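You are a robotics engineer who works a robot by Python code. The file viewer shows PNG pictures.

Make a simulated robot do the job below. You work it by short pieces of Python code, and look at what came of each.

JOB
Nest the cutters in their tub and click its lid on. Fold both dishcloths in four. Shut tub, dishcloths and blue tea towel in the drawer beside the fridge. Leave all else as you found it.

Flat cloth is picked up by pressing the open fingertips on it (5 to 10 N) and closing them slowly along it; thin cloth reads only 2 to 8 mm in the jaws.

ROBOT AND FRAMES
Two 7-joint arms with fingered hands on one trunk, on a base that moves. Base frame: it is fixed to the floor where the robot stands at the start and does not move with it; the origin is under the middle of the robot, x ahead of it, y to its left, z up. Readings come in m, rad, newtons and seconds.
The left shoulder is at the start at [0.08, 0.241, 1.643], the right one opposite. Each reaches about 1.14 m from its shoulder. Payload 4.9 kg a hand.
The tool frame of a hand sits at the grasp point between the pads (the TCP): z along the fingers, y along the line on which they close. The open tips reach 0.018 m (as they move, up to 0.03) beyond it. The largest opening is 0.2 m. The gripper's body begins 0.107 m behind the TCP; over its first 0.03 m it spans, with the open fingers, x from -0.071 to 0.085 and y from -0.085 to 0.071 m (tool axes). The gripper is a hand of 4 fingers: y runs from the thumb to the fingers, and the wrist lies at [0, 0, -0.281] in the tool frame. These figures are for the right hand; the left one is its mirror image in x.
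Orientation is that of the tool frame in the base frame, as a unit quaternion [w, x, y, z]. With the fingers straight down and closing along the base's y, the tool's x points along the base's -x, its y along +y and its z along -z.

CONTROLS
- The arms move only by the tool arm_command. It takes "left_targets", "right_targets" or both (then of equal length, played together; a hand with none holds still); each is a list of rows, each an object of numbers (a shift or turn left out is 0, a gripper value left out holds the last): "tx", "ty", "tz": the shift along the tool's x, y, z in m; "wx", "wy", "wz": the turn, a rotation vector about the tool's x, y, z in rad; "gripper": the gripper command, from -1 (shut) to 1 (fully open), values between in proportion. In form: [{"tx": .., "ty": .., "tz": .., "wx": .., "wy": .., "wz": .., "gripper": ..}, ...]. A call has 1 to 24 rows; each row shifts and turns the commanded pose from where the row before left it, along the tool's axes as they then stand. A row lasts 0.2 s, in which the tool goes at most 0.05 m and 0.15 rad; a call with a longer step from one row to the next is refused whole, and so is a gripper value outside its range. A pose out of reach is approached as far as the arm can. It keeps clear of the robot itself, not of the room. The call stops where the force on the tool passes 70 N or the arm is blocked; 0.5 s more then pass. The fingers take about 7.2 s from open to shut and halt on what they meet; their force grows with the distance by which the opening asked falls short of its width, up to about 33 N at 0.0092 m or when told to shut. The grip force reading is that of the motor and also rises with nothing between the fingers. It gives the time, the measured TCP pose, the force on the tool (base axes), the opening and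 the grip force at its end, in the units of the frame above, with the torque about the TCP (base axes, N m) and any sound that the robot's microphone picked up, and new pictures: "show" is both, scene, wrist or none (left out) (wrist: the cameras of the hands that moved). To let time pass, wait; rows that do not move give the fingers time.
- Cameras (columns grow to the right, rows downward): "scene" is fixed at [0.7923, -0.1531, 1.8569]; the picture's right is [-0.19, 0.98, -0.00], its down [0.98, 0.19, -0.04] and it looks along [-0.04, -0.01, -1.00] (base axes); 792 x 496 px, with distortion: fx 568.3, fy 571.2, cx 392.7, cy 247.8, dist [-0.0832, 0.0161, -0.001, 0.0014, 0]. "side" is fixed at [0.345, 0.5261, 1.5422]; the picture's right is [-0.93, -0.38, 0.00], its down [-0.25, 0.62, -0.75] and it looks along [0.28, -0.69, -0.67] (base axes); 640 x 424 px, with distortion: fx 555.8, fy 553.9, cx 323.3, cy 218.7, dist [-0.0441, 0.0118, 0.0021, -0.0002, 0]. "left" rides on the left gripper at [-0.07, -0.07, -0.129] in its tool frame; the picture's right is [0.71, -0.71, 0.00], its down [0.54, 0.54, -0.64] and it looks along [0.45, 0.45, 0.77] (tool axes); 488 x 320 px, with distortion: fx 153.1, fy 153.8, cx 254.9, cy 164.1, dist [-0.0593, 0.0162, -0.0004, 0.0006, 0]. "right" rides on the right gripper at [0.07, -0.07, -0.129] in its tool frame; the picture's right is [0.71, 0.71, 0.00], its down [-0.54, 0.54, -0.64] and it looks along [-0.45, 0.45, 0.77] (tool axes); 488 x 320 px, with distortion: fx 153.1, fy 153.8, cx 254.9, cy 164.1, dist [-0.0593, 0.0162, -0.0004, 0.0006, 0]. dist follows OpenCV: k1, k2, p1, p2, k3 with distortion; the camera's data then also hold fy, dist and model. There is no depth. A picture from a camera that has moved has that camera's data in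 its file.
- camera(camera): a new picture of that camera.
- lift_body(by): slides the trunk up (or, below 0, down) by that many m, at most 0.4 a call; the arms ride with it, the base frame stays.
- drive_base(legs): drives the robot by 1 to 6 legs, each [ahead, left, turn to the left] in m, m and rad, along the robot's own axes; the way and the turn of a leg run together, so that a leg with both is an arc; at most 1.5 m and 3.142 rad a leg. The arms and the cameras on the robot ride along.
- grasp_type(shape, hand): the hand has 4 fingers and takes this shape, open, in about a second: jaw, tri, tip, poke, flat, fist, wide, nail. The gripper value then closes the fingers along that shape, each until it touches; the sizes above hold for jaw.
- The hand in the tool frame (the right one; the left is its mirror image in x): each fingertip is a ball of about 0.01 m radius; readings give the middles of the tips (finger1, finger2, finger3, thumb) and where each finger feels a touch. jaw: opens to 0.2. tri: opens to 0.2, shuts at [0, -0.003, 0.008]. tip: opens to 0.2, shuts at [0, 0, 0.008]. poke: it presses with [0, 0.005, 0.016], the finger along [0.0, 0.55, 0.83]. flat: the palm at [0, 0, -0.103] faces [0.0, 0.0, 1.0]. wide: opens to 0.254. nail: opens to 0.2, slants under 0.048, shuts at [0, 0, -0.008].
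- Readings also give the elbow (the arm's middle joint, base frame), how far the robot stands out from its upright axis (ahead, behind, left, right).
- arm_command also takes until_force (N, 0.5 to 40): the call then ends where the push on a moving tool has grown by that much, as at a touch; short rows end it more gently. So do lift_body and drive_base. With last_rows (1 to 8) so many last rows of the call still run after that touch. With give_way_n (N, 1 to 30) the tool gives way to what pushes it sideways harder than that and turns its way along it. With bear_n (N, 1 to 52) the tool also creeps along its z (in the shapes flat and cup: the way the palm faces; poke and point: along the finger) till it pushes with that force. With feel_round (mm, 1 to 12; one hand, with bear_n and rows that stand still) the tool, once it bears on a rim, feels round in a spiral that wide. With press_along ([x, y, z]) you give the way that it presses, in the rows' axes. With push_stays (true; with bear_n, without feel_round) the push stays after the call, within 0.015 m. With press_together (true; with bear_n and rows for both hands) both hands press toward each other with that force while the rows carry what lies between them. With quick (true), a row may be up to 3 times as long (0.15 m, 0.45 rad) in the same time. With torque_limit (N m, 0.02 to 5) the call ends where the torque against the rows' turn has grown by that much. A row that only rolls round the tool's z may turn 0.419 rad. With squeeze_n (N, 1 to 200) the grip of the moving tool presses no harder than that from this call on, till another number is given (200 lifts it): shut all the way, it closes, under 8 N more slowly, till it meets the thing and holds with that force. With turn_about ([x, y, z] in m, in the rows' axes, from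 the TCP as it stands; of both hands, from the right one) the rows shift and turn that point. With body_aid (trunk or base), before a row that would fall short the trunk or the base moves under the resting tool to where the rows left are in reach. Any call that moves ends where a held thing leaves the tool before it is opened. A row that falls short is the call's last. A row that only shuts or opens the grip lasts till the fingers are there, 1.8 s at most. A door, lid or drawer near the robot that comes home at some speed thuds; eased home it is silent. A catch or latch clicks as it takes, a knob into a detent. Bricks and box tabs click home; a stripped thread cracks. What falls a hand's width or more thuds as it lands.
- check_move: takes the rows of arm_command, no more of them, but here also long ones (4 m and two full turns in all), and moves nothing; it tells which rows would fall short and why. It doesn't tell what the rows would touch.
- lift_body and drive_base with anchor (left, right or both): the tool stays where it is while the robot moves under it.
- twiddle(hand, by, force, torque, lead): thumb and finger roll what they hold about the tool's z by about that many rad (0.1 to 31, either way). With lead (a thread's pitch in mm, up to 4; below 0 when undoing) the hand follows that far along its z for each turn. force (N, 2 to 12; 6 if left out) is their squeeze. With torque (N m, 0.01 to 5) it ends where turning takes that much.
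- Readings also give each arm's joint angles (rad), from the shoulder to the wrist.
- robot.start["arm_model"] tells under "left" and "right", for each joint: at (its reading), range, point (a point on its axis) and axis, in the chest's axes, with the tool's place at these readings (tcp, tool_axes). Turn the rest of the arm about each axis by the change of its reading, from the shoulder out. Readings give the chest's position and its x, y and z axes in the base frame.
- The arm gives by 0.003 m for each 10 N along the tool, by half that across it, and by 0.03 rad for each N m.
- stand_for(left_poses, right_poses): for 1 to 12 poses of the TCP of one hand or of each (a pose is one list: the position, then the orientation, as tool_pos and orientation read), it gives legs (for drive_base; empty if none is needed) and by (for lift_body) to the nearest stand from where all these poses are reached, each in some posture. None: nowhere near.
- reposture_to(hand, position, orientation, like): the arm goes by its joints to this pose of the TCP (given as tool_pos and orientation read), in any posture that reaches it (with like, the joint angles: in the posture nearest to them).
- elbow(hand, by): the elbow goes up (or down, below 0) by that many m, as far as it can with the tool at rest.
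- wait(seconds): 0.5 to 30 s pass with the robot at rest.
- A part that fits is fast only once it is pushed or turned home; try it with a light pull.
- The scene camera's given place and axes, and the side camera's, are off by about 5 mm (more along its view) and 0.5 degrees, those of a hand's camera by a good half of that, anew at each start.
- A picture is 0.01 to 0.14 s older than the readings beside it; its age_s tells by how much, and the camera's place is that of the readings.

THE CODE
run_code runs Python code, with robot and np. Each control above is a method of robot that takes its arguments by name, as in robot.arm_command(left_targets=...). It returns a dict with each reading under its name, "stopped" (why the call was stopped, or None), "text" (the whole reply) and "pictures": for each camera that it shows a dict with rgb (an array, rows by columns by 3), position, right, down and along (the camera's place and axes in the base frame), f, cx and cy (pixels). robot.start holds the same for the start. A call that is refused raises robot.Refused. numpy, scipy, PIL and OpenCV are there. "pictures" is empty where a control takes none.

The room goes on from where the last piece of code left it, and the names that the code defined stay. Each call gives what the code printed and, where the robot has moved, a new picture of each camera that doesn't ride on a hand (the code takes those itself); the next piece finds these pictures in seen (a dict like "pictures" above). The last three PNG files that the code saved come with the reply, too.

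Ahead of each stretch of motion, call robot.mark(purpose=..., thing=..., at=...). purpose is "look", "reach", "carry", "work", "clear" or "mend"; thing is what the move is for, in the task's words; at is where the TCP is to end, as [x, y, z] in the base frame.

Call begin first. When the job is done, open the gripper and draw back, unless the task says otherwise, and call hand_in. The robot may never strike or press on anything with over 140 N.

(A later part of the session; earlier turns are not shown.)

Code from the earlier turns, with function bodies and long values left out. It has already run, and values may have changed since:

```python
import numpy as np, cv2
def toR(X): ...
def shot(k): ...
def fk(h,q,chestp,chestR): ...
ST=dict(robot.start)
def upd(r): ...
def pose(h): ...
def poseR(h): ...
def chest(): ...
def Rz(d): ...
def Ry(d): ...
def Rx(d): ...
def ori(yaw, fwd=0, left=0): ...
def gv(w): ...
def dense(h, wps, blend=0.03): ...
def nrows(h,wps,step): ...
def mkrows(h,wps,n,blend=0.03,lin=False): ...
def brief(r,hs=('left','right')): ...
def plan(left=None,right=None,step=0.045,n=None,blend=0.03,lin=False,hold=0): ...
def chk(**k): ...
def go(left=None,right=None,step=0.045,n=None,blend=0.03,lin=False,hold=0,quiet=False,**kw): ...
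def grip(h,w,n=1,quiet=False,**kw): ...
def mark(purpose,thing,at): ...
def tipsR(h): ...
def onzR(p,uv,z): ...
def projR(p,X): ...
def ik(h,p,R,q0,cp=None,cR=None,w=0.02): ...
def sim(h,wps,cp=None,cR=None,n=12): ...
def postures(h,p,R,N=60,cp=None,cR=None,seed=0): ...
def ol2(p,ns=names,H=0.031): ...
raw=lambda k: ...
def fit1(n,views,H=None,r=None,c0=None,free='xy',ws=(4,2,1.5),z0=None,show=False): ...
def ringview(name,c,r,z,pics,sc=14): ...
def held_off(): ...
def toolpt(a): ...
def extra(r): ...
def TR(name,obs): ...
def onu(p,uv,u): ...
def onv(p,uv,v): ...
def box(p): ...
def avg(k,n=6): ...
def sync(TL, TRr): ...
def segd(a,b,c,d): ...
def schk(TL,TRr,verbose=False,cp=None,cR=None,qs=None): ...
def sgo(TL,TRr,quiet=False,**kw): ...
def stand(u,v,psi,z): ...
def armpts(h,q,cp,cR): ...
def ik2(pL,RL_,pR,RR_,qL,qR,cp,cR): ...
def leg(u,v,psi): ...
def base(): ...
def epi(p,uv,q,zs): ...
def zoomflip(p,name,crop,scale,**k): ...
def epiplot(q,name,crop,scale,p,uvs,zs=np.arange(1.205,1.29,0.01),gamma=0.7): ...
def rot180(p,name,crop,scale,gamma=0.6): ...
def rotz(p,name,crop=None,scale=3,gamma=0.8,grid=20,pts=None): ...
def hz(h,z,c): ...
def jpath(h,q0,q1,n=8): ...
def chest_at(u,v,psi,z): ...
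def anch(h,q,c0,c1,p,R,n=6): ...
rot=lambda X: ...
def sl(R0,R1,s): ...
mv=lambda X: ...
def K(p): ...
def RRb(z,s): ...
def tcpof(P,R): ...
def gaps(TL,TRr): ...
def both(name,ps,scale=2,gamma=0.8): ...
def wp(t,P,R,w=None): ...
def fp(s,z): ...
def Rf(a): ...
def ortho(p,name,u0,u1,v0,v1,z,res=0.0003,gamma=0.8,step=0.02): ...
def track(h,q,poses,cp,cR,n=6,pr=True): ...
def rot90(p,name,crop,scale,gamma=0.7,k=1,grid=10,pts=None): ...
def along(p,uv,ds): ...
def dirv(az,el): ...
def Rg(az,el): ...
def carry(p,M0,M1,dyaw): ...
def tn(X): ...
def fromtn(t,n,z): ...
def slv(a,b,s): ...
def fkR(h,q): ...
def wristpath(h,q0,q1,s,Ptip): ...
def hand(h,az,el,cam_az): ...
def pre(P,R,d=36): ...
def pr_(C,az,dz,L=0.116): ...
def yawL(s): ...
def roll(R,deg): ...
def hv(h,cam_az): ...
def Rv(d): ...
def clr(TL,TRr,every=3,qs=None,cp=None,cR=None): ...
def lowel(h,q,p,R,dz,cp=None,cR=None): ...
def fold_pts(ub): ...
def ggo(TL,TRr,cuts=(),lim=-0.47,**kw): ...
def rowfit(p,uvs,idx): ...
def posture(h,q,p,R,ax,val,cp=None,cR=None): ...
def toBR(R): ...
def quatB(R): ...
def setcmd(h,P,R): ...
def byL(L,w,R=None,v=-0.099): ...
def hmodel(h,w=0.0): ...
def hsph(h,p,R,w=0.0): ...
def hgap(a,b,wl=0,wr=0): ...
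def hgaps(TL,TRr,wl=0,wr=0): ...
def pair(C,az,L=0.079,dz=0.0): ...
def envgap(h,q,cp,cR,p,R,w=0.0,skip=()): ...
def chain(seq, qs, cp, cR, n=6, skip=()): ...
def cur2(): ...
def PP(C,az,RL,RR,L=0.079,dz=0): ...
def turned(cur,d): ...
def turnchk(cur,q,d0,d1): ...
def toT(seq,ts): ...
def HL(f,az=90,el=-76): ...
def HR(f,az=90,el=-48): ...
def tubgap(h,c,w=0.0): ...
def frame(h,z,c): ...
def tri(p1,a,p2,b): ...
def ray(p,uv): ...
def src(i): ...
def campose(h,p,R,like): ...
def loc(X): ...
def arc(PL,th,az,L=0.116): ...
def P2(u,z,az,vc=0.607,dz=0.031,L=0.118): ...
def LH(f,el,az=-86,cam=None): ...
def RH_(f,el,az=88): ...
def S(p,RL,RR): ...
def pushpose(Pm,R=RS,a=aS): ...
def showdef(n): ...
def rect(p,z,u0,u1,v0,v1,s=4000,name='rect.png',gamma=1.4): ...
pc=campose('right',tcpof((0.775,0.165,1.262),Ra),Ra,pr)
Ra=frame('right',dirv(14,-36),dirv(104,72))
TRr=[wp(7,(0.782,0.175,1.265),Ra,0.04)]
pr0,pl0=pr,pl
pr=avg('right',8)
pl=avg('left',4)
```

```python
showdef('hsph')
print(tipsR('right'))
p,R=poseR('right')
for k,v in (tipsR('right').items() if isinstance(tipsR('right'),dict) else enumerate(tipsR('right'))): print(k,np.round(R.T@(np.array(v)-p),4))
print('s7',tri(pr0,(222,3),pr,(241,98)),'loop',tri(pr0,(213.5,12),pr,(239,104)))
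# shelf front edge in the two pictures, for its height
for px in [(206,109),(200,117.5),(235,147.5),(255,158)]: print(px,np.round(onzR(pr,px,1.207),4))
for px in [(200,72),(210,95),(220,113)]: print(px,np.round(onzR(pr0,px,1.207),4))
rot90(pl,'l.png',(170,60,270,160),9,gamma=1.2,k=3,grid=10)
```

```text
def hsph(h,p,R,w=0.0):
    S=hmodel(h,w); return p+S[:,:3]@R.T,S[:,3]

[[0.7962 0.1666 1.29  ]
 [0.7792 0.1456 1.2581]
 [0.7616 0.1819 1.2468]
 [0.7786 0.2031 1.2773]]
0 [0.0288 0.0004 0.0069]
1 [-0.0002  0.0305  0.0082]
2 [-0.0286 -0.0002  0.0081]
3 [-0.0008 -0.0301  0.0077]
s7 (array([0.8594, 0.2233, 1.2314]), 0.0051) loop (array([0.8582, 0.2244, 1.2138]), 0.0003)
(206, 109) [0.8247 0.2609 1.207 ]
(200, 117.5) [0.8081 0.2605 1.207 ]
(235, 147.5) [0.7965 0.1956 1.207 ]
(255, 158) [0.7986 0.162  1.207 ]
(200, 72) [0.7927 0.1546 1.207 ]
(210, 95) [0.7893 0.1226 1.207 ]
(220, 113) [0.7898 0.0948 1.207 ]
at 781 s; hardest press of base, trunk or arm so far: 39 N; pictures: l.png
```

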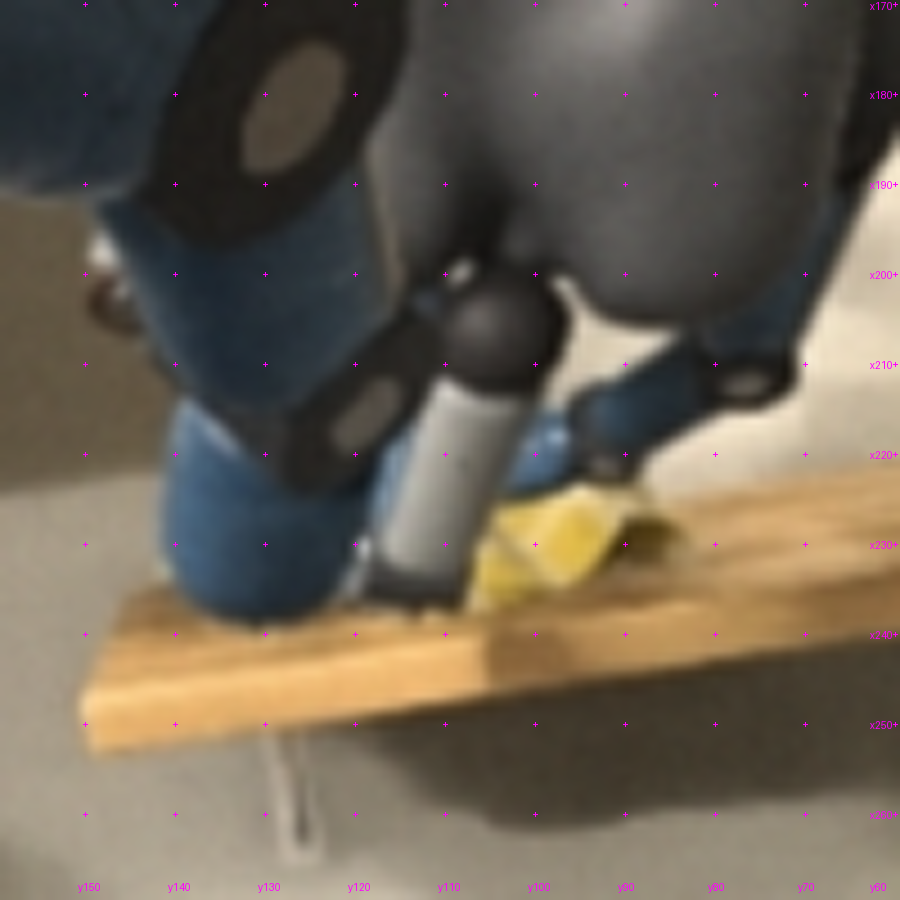

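```python
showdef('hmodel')
print(hmodel('right',0.024).round(3))
for el in (-35,-40,-45,-50):
    R_=frame('right',dirv(20,el),[0,0,1]); P,rr=hsph('right',tcpof((0.857,0.2,1.232),R_),R_,0.024)
    low=np.argsort(P[:,2]-rr)[:6]; print(el,[(P[i].round(3).tolist(),round(P[i,2]-rr[i],3)) for i in low])
# knuckle positions measured from the scene picture taken at the first stop are in hmodel; shelf height from the corner seen by two cameras
print('shelf left corner',tri(pl,(248,150.5),pr,(196,122)))
```

```text
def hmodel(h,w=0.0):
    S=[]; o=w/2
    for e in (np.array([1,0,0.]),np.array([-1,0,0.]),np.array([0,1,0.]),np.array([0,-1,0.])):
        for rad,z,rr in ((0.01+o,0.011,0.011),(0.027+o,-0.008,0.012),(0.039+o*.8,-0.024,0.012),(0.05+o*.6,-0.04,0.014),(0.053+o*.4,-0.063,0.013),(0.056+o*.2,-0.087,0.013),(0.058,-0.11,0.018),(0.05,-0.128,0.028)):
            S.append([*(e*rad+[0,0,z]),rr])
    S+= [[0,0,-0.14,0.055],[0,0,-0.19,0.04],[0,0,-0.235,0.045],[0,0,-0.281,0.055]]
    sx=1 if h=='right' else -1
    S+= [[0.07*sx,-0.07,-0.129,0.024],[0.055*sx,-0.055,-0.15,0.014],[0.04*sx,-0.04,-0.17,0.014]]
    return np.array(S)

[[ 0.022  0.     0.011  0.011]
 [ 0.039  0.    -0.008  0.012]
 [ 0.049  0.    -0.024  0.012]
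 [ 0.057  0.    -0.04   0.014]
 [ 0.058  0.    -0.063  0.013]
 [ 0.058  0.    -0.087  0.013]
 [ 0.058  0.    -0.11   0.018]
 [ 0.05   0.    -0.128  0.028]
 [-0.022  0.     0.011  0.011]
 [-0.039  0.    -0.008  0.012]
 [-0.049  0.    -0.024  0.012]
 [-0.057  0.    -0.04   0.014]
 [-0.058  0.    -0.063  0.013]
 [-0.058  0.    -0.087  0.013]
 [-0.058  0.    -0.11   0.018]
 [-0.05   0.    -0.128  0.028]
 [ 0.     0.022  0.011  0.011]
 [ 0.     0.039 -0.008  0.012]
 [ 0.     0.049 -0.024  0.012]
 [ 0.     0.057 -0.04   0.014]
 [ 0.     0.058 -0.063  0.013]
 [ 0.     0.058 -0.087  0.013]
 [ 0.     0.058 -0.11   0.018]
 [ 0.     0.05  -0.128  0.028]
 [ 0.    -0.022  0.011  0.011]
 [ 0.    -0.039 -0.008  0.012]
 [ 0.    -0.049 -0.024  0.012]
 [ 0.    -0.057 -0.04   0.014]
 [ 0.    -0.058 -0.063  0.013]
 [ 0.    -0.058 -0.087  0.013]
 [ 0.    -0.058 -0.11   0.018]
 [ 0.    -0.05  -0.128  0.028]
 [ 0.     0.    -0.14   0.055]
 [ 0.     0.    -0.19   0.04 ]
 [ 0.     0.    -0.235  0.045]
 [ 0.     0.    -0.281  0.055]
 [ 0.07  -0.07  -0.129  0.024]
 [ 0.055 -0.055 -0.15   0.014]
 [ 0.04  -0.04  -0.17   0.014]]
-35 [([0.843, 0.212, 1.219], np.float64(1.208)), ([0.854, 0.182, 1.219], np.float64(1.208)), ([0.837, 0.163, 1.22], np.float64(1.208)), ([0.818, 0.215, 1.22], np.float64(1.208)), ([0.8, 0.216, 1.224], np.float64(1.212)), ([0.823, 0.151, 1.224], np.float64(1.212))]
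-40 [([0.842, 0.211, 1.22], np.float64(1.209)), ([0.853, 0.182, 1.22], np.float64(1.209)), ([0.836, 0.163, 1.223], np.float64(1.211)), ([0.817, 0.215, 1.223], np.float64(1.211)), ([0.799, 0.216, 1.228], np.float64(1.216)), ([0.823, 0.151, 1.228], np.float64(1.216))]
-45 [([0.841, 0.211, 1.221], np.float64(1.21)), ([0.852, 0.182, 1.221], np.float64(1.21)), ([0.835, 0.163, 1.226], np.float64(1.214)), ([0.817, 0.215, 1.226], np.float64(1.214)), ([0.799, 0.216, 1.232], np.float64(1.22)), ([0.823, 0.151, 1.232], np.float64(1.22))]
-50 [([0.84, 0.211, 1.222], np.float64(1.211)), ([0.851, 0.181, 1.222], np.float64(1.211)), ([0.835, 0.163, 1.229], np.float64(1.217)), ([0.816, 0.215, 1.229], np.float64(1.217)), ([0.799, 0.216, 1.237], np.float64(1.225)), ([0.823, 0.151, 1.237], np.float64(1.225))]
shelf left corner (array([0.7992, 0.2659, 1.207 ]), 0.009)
at 781 s; hardest press of base, trunk or arm so far: 39 N; pictures: none, as the robot has not moved
```

```python
Rm_=frame('right',dirv(9,-37),[0,0,1])
TRr=[wp(5,(0.808,0.197,1.240),Rm_,0.034)]
schk(None,TRr,verbose=5); print(hgaps(None,TRr,0.055,0.04))
pr1=pr
r=ggo(None,TRr)
pr=avg('right',8); pl=avg('left',4)
print(tipsR('right'))
rot90(pr,'r.png',(205,70,305,180),9,gamma=1.6,k=0,grid=10)
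rect(pr,1.21,0.79,0.95,0.12,0.28,s=6000)
```

```text
right 5 max step 0.013 0.13
['every row is in reach']
5  [0.8  0.2  1.25] [-0.6  0.9  1.   1.8 -0.6 -1.3  2.1] 0.00 el [0.22 0.2  1.21] |
[0.069, 0.069, 0.069, 0.068, 0.068]
t=782.8 stopped: None {}
  right pos [0.7998 0.1953 1.2467] F [-0.3 -1.3 -0.7] w 0.0336 gf 0.0 elb [0.256 0.12  1.156] {}
[[0.82   0.1788 1.2555]
 [0.7982 0.1764 1.2274]
 [0.7916 0.2139 1.2265]
 [0.8136 0.216  1.2558]]
True
at 783 s; hardest press of base, trunk or arm so far: 39 N; pictures: scene, side, r.png, rect.png
```

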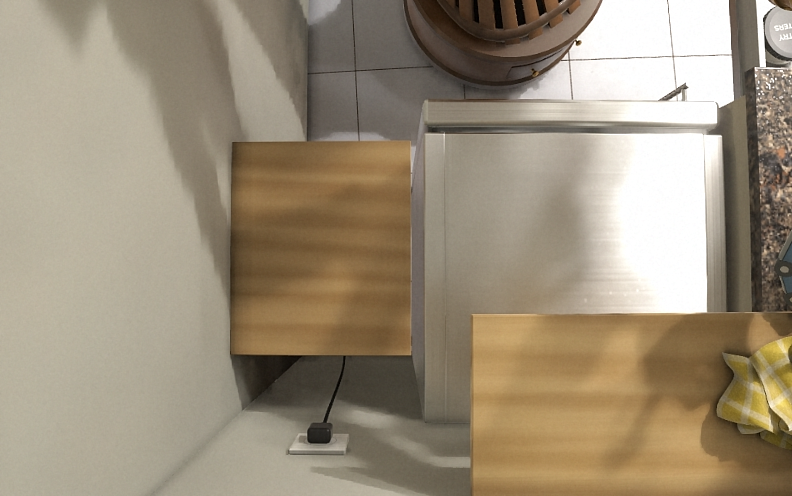

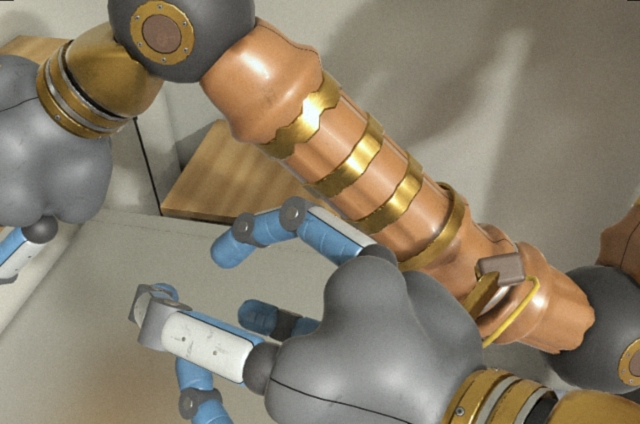

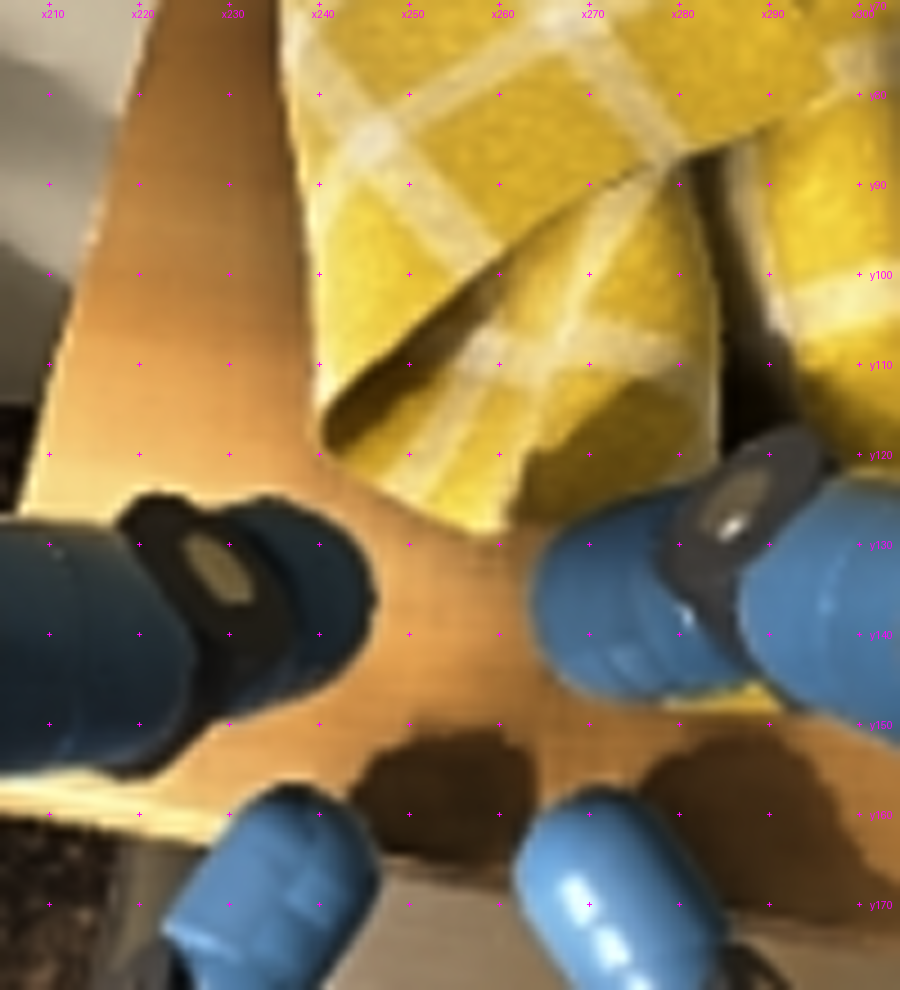

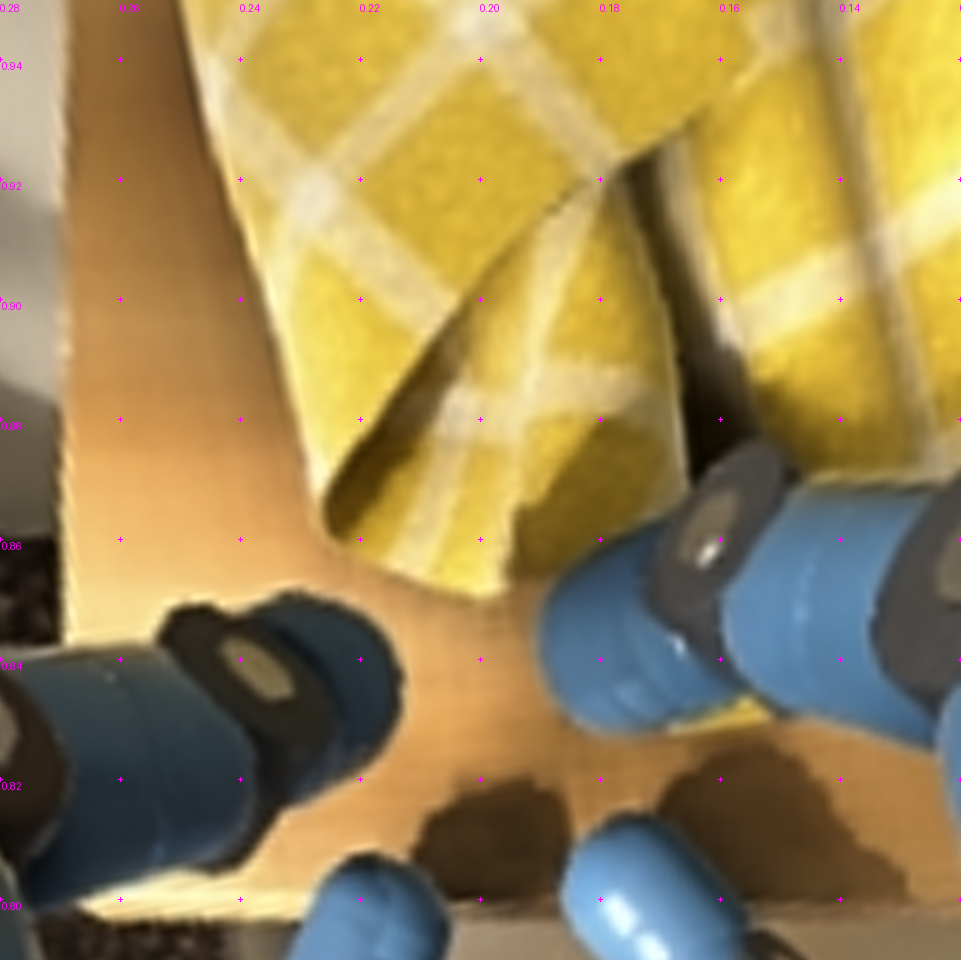

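```python
print(toR(pr['position']))
for nm,(a,b) in dict(s5=((222,24),(260,127)),s5c1=((241,22),(266.5,109)),foot=((217,29),(257,128.8)),s6=((215,22),(249.5,124.5)),s8=((238,10),(258,99)),s9=((255,25),(279,87)),x89=((258,11),(266,72)),s7=((222,3),(240.5,114)),s4c1=((241,38),(281,112))).items():
    print(nm,*tri(pr0,a,pr,b))
for nm,(a,b) in dict(s5=((254,116.3),(260,127)),s5c1=((265,102),(266.5,109)),s6=((245,111),(249.5,124.5)),s8=((260.5,93),(258,99)),s9=((279.5,92),(279,87)),x89=((275.5,77),(266,72)),x88=((255,78.5),(246,85.5)),s6c1=((257,102),(258,109))).items():
    print(nm,*tri(pr1,a,pr,b))
for z in (1.22,1.225,1.23,1.235):
    print(z,'s5',np.round(onzR(pr0,(222,24),z),4),np.round(onzR(pr1,(254,116.3),z),4),np.round(onzR(pr,(260,127),z),4),'s4',np.round(onzR(pr0,(229.5,33),z),4),np.round(onzR(pr1,(264,121),z),4))
rot90(pl,'l.png',(190,70,270,160),11,gamma=1.2,k=3,grid=10,pts=[projR(pl,X) for X in tipsR('right')]+[projR(pl,(0.8,v,1.207)) for v in (0.15,0.2,0.25)])
```

```text
[0.7583 0.1889 1.4011]
s5 [0.8421 0.1955 1.2342] 0.0012
s5c1 [0.8612 0.1895 1.2472] 0.0063
foot [0.8471 0.2001 1.2168] 0.0
s6 [0.8531 0.2114 1.2133] 0.0006
s8 [0.8694 0.2032 1.2471] 0.0006
s9 [0.8868 0.1813 1.2509] 0.0001
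x89 [0.9044 0.199  1.2521] 0.0004
s7 [0.8554 0.2204 1.2361] 0.004
s4c1 [0.8638 0.1739 1.2369] 0.0002
s5 [0.8427 0.1956 1.2318] 0.0009
s5c1 [0.8502 0.192  1.26  ] 0.0015
s6 [0.8512 0.2107 1.2176] 0.0
s8 [0.8717 0.2037 1.2447] 0.0009
s9 [0.8873 0.1816 1.2506] 0.0008
x89 [0.8955 0.1981 1.2606] 0.0009
x88 [0.8905 0.2215 1.2417] 0.0008
s6c1 [0.8685 0.2023 1.2287] 0.0003
1.22 s5 [0.8574 0.2042 1.22  ] [0.8504 0.1951 1.22  ] [0.8487 0.1965 1.22  ] s4 [0.8641 0.1915 1.22  ] [0.8532 0.1784 1.22  ]
1.225 s5 [0.8523 0.2011 1.225 ] [0.847  0.1951 1.225 ] [0.8462 0.1963 1.225 ] s4 [0.8587 0.1887 1.225 ] [0.8497 0.1789 1.225 ]
1.23 s5 [0.8471 0.198  1.23  ] [0.8437 0.1952 1.23  ] [0.8437 0.1961 1.23  ] s4 [0.8534 0.1858 1.23  ] [0.8463 0.1793 1.23  ]
1.235 s5 [0.8419 0.1948 1.235 ] [0.8403 0.1952 1.235 ] [0.8412 0.1959 1.235 ] s4 [0.848 0.183 1.235] [0.8429 0.1798 1.235 ]
at 783 s; hardest press of base, trunk or arm so far: 39 N; pictures: l.png
```

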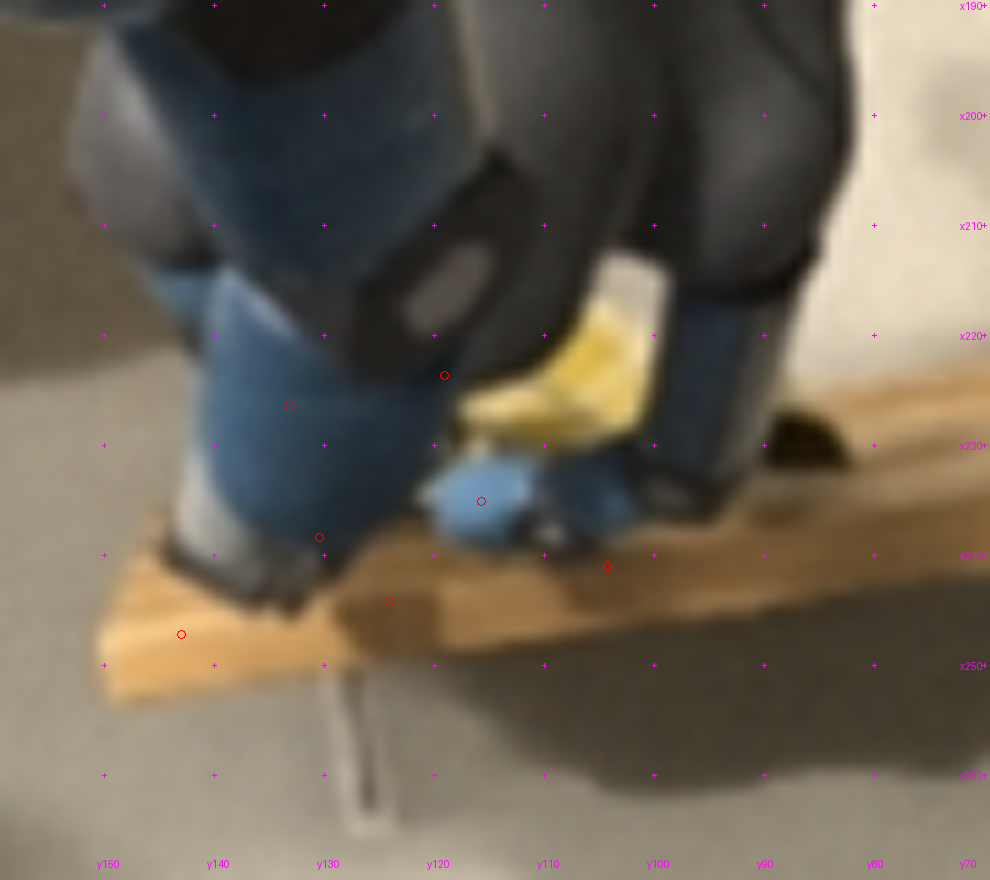

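```python
def tcp8(P,R): return np.array(P,float)-0.009*R[:,2]
TRr=[(4,tcp8((0.838,0.201,1.236),Rm_),Rm_,0.027),(6,tcp8((0.849,0.200,1.236),Rm_),Rm_,0.025),(9,tcp8((0.8545,0.198,1.2355),Rm_),Rm_,0.014)]
pr2=pr
r=ggo(None,TRr)
pr=avg('right',8); pl=avg('left',4)
print(tipsR('right'))
rot90(pr,'r.png',(205,90,305,190),9,gamma=1.3,k=0,grid=10)
rot90(pl,'l.png',(190,70,270,160),11,gamma=1.2,k=3,grid=10,pts=[projR(pl,X) for X in tipsR('right')])
```

```text
t=785.2 stopped: None {}
  right pos [0.8474 0.1972 1.2412] F [-2.  -0.6 -0.7] w 0.0167 gf 11.0 elb [0.287 0.11  1.169] {}
[[0.8586 0.1919 1.246 ]
 [0.847  0.1904 1.231 ]
 [0.8446 0.2052 1.2338]
 [0.8553 0.2072 1.2456]]
at 785 s; hardest press of base, trunk or arm so far: 39 N; pictures: scene, side, r.png, l.png
```

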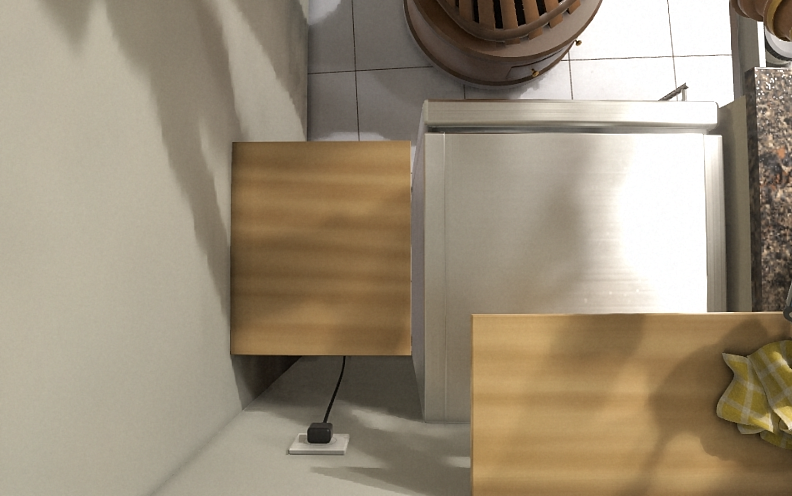

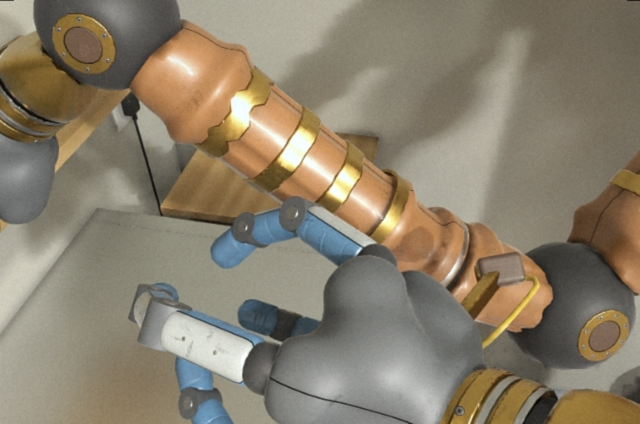

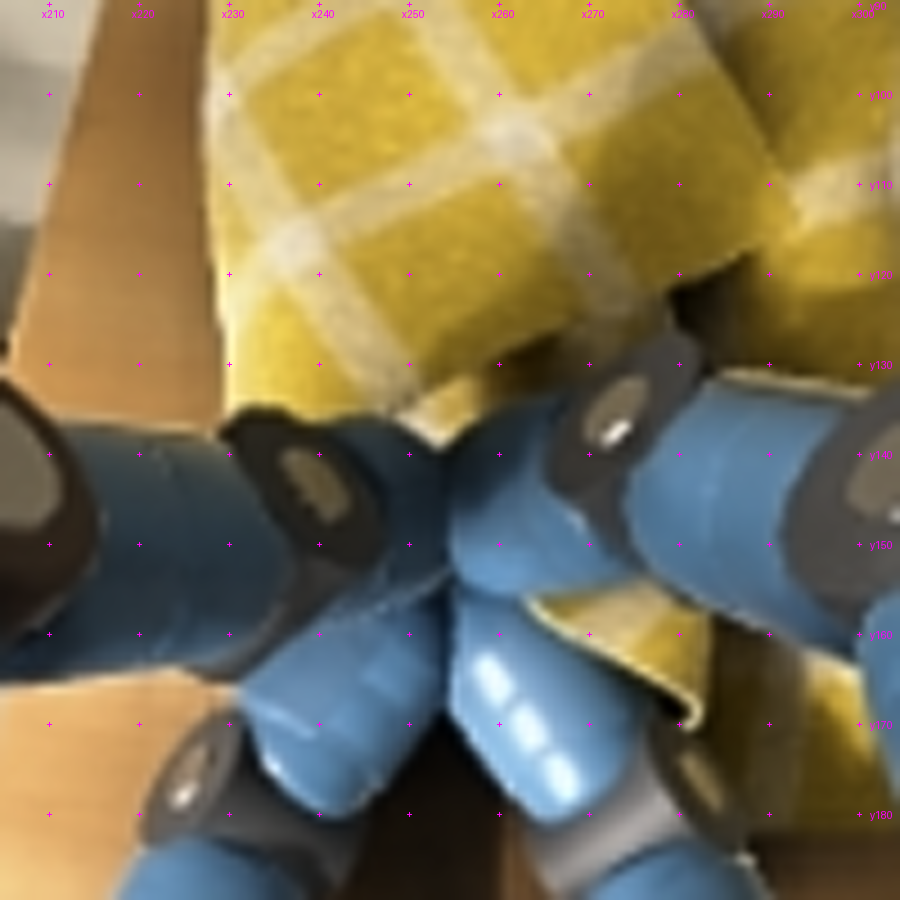

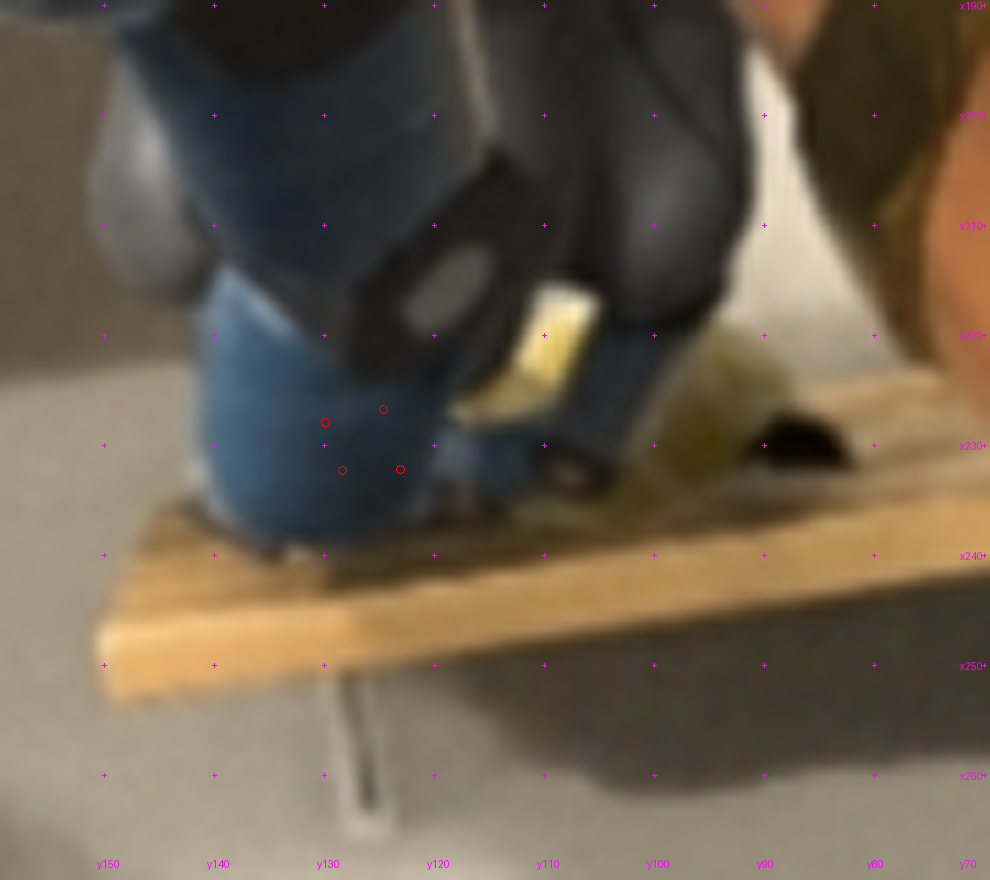

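```python
T4=tipsR('right'); c=T4.mean(0)
pts=[projR(pr,X) for X in [c,(T4[0]+T4[1])/2,(T4[1]+T4[2])/2,(T4[1]+T4[3])/2]]
print(np.round(pts,1))
for px in [(263,156),(272,162),(281,169),(250,134),(260,128)]: print(px,np.round(onzR(pr,px,1.24),4),np.round(onzR(pr,px,1.246),4))
print([l for l in ST['text'].split('\n') if 'right' in l.lower()][:3] if 'text' in ST else list(ST.keys()))
rot90(pr,'r.png',(235,120,295,180),15,gamma=0.8,k=0,grid=5,pts=pts)
```

```text
[[254.1 154.7]
 [261.3 154.7]
 [254.1 161.4]
 [254.  155.1]]
(263, 156) [0.8511 0.1892 1.24  ] [0.8493 0.1892 1.246 ]
(272, 162) [0.8462 0.1789 1.24  ] [0.8446 0.1794 1.246 ]
(281, 169) [0.8402 0.1687 1.24  ] [0.8389 0.1696 1.246 ]
(250, 134) [0.8736 0.2068 1.24  ] [0.871  0.2062 1.246 ]
(260, 128) [0.8824 0.197  1.24  ] [0.8794 0.1968 1.246 ]
['right_tool_pos: [0.7945, 0.3545, 1.2412]', 'right_orientation: [-0.24, 0.872, -0.195, 0.379]', 'right_contact_force: [-1.8, -1.0, -0.7]']
at 785 s; hardest press of base, trunk or arm so far: 39 N; pictures: r.png
```

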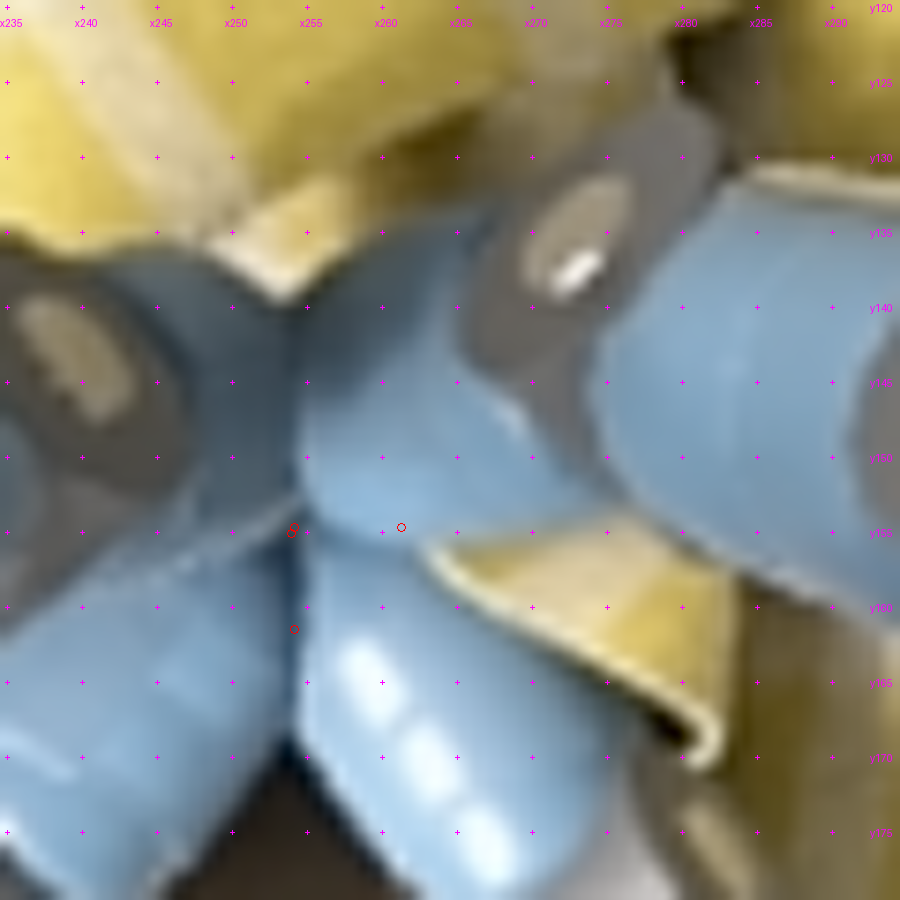

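```python
mark('mend','yellow dishcloth',poseR('right')[0])
TRr=[(3,tcp8((0.853,0.199,1.236),Rm_),Rm_,0.027),(4,None,None,0.027)]
pr3=pr
r=ggo(None,TRr)
pr=avg('right',8)
T4=tipsR('right'); print(T4); c=T4.mean(0)
pts=[projR(pr,X) for X in [c,(T4[0]+T4[1])/2,(T4[1]+T4[2])/2]]
rot90(pr,'r.png',(220,110,300,190),11,gamma=0.8,k=0,grid=5,pts=pts)
```

```text
t=786.8 stopped: None {}
  right pos [0.8455 0.198  1.2415] F [-1.2  0.4 -0.6] w 0.0266 gf 0.0 elb [0.286 0.11  1.168] {}
[[0.8642 0.1834 1.251 ]
 [0.8448 0.1814 1.2237]
 [0.8404 0.2134 1.2232]
 [0.8591 0.2164 1.2493]]
at 787 s; hardest press of base, trunk or arm so far: 39 N; pictures: scene, side, r.png
```

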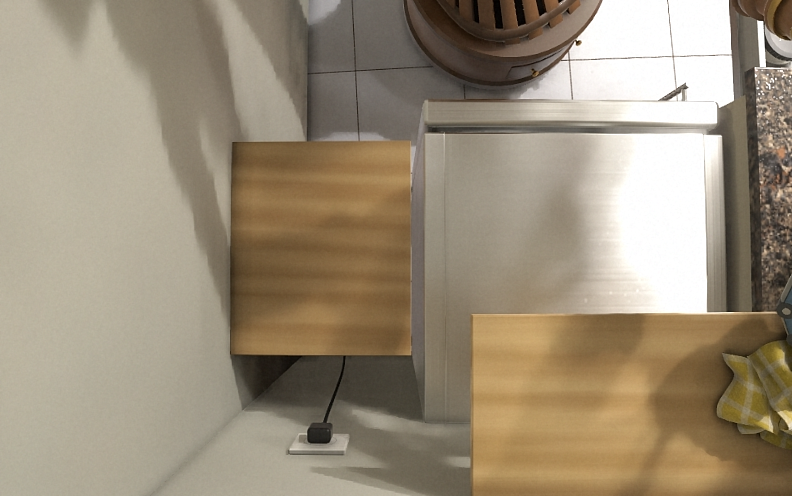

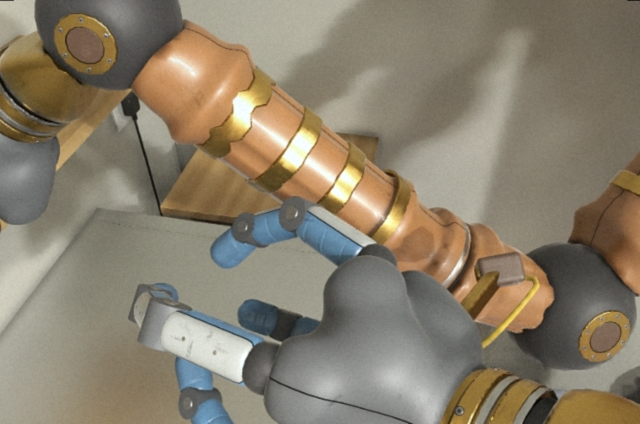

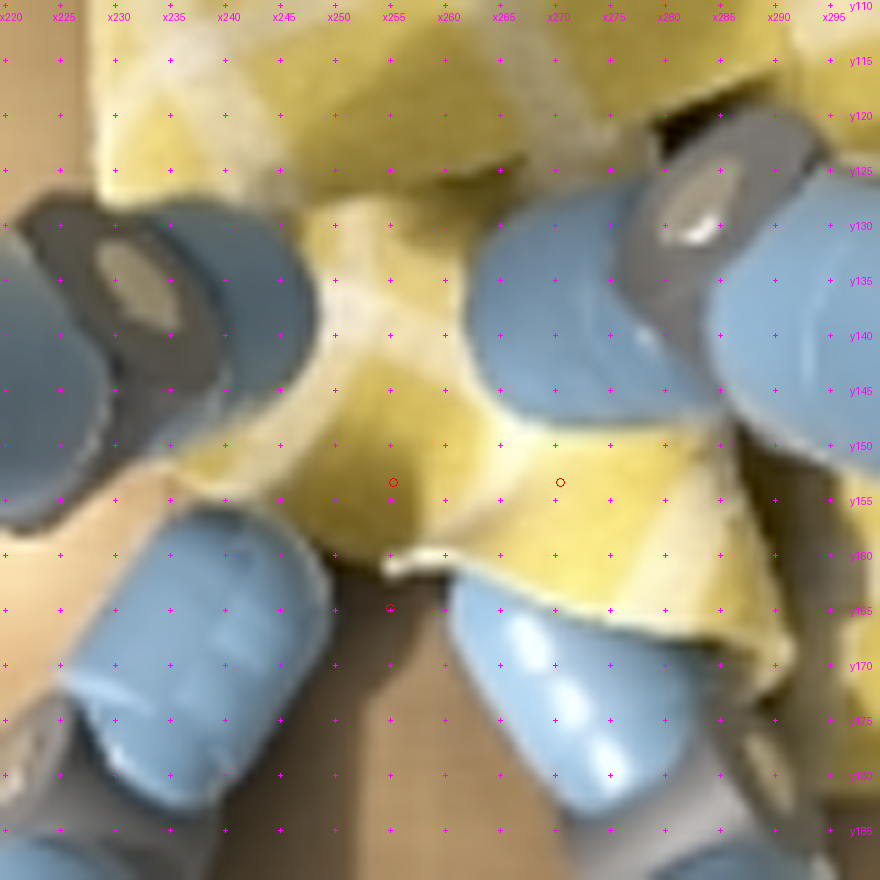

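```python
Rm2=frame('right',dirv(9,-33),[0,0,1])
TRr=[(3,tcp8((0.8605,0.197,1.2365),Rm2),Rm2,0.027)]
r=ggo(None,TRr)
pr=avg('right',6)
T4=tipsR('right'); print(T4); c=T4.mean(0)
pts=[projR(pr,X) for X in [c,(T4[0]+T4[1])/2,(T4[1]+T4[2])/2]]
rot90(pr,'r.png',(220,110,300,190),11,gamma=0.8,k=0,grid=5,pts=pts)
```

```text
t=787.8 stopped: None {}
  right pos [0.8531 0.1966 1.2415] F [-1.6 -0.8  0. ] w 0.0266 gf 0.2 elb [0.282 0.103 1.16 ] {}
[[0.8714 0.182  1.2519]
 [0.8536 0.1801 1.2235]
 [0.849  0.2122 1.2231]
 [0.8662 0.2151 1.2502]]
at 788 s; hardest press of base, trunk or arm so far: 39 N; pictures: scene, side, r.png
```

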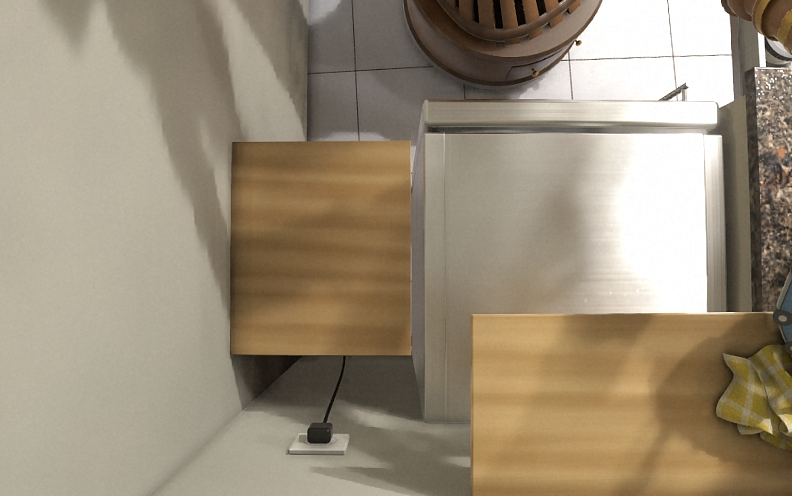

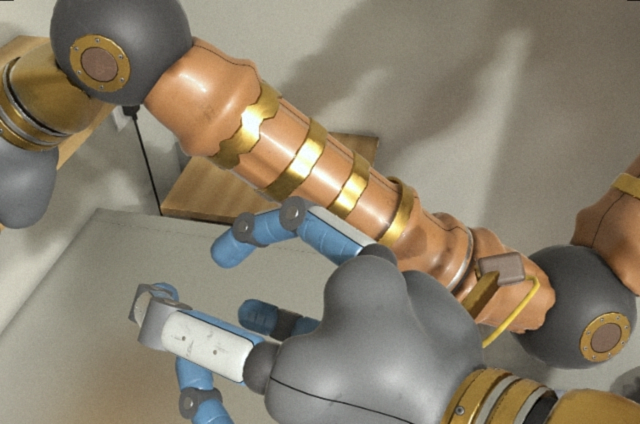

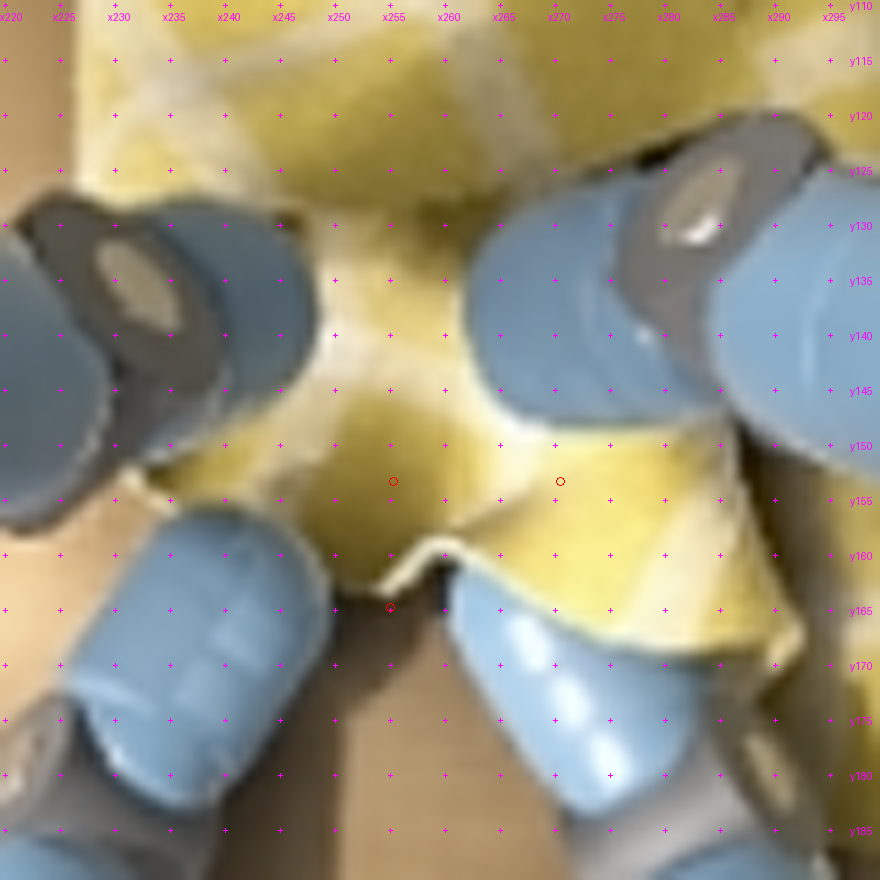

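```python
r=upd(robot.arm_command(right_targets=[dict(gripper=-1)],squeeze_n=22)); brief(r,['right'])
pr=avg('right',6)
T4=tipsR('right'); print(T4); c=T4.mean(0)
pts=[projR(pr,X) for X in [c,(T4[0]+T4[1])/2,(T4[1]+T4[2])/2]]
rot90(pr,'r.png',(220,110,300,190),11,gamma=0.8,k=0,grid=5,pts=pts)
print([l for l in r['text'].split('\n') if 'touch' in l.lower() or 'grip' in l.lower()])
```

```text
t=790.0 stopped: None {}
  right pos [0.8534 0.1962 1.2411] F [-0.9 -1.1 -0.1] w 0.0 gf 21.7 elb [0.282 0.102 1.16 ] {}
[[0.8675 0.1896 1.2381]
 [0.8599 0.187  1.2248]
 [0.8588 0.2007 1.2282]
 [0.8638 0.2034 1.2387]]
['left_grip_width: 0.0557', 'left_gripper_force: 0.0', 'right_grip_width: 0.0', 'right_gripper_force: 21.7']
at 794 s; hardest press of base, trunk or arm so far: 39 N; pictures: scene, side, r.png
```

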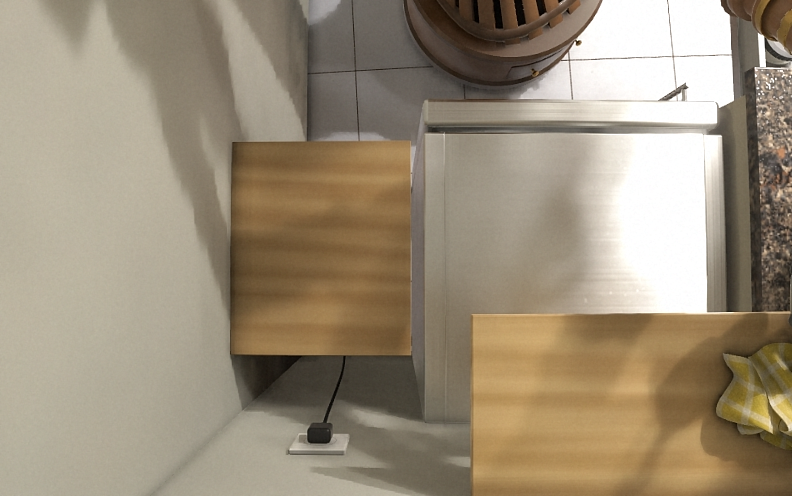

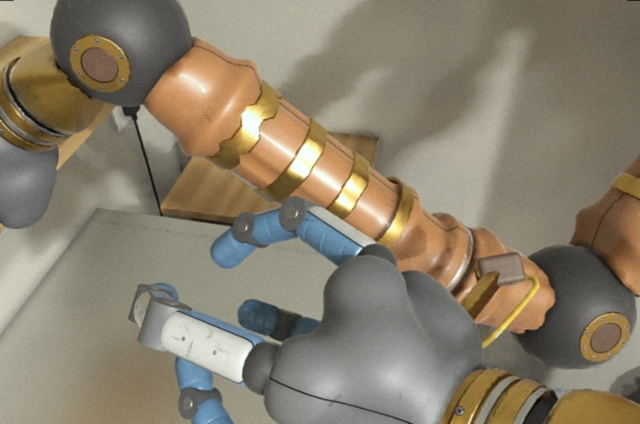

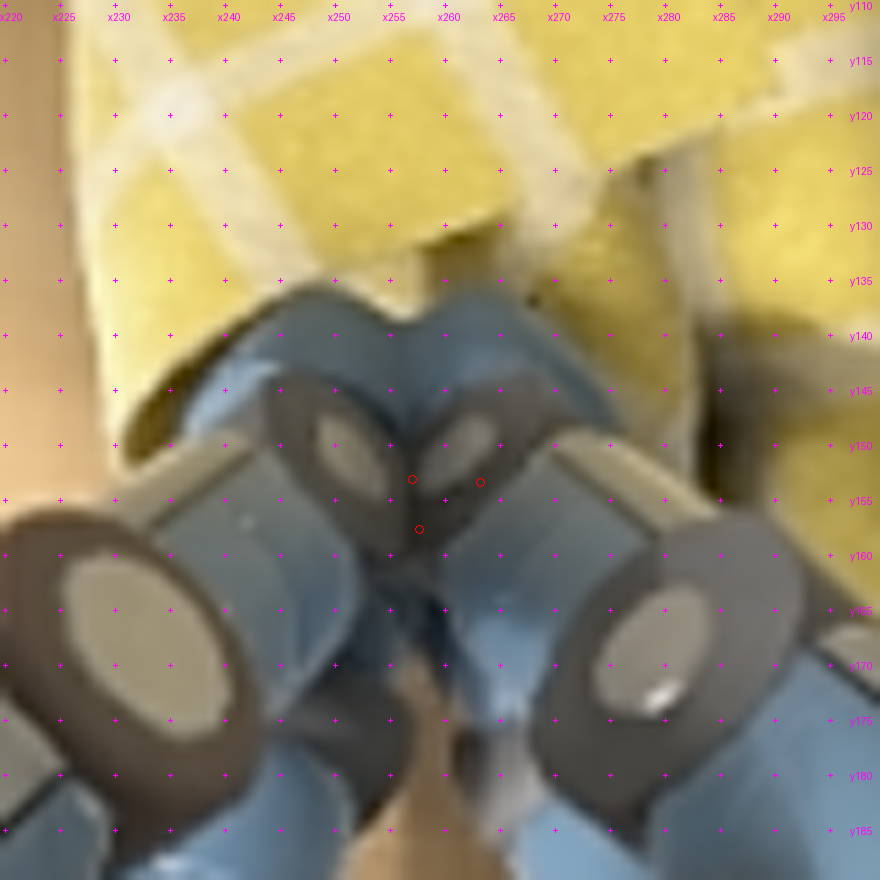

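```python
def fr(h,az,el,phi):
    z=dirv(az,el); up=dirv(az,el+90); lf=dirv(az+90,0)
    return frame(h,z,np.cos(np.radians(phi))*up+np.sin(np.radians(phi))*lf)
QS=lambda:{h:np.array(ST[h+'_joint angles']) for h in ('left','right')}
c0=cur2(); L0=c0[0]
Lw=(np.array((0.47,0.22,1.19)),frame('left',dirv(-52,-10),dirv(-142,0)))
seq=[c0,(L0,(np.array((0.84,0.18,1.29)),fr('right',12,-37,10))),(L0,(np.array((0.80,0.13,1.38)),fr('right',16,-38,45))),
 (L0,(np.array((0.70,0.04,1.38)),fr('right',18,-46,110))),(L0,(np.array((0.61,-0.01,1.31)),fr('right',20,-62,170))),(Lw,(np.array((0.57,0.0,1.25)),fr('right',20,-75,220)))]
q=chain(seq,QS(),*chest())
print(chest()[0], toR(fk('right',q['right'],*chest())[2]).round(2))
```

```text
[0.71 0.22 1.24] hg 0.094 | l [ 0.4  0.8 -1.2  1.9  0.8 -0.8  0.8] e0.00 el[-0.03  0.53  1.16] (0.08, 'mixer') | r [-0.3  0.7  0.6  1.7 -0.4 -1.3  2.3] e0.00 el[0.28 0.11 1.16] (0.011, 'shelf')
[0.7  0.21 1.27] hg 0.102 | l [ 0.4  0.8 -1.2  1.9  0.8 -0.8  0.8] e0.00 el[-0.03  0.53  1.16] (0.08, 'mixer') | r [-0.2  0.8  0.5  1.8 -0.4 -1.5  2. ] e0.00 el[0.31 0.11 1.18] (0.02, 'shelf')
[0.68 0.18 1.32] hg 0.141 | l [ 0.4  0.8 -1.2  1.9  0.8 -0.8  0.8] e0.00 el[-0.03  0.53  1.16] (0.08, 'mixer') | r [-0.   0.8  0.4  1.9 -0.2 -1.8  1.4] e0.00 el[0.36 0.08 1.21] (0.079, 'shelf')
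[0.63 0.14 1.32] hg 0.174 | l [ 0.4  0.8 -1.2  1.9  0.8 -0.8  0.8] e0.00 el[-0.03  0.53  1.16] (0.08, 'mixer') | r [-0.3  1.1  0.9  2.2 -0.6 -2.  -0.4] e0.00 el[0.32 0.19 1.28] (0.135, 'cab')
[0.58 0.11 1.28] hg 0.174 | l [ 0.4  0.8 -1.2  1.9  0.8 -0.8  0.8] e0.00 el[-0.03  0.53  1.16] (0.08, 'mixer') | r [-0.5  1.2  1.1  2.3 -1.1 -2.  -1.8] e0.00 el[0.29 0.24 1.35] (0.185, 'cam')
[0.52 0.11 1.22] hg 0.190 | l [ 0.7  0.6 -1.3  1.8  1.6 -0.8 -0.1] e0.00 el[-0.1   0.53  1.13] (0.081, 'mixer') | r [-0.6  1.2  1.2  2.3 -1.2 -2.  -2.7] e0.00 el[0.26 0.25 1.33] (0.186, 'cam')
[-0.136   0.0036  1.4816] [[ 0.07 -0.12  1.59]
 [ 0.07 -0.12  1.48]
 [ 0.11 -0.01  1.43]
 [ 0.26  0.25  1.33]
 [ 0.36  0.18  1.39]
 [ 0.5  -0.03  1.53]
 [ 0.52 -0.02  1.46]]
at 794 s; hardest press of base, trunk or arm so far: 39 N; pictures: none, as the robot has not moved
```

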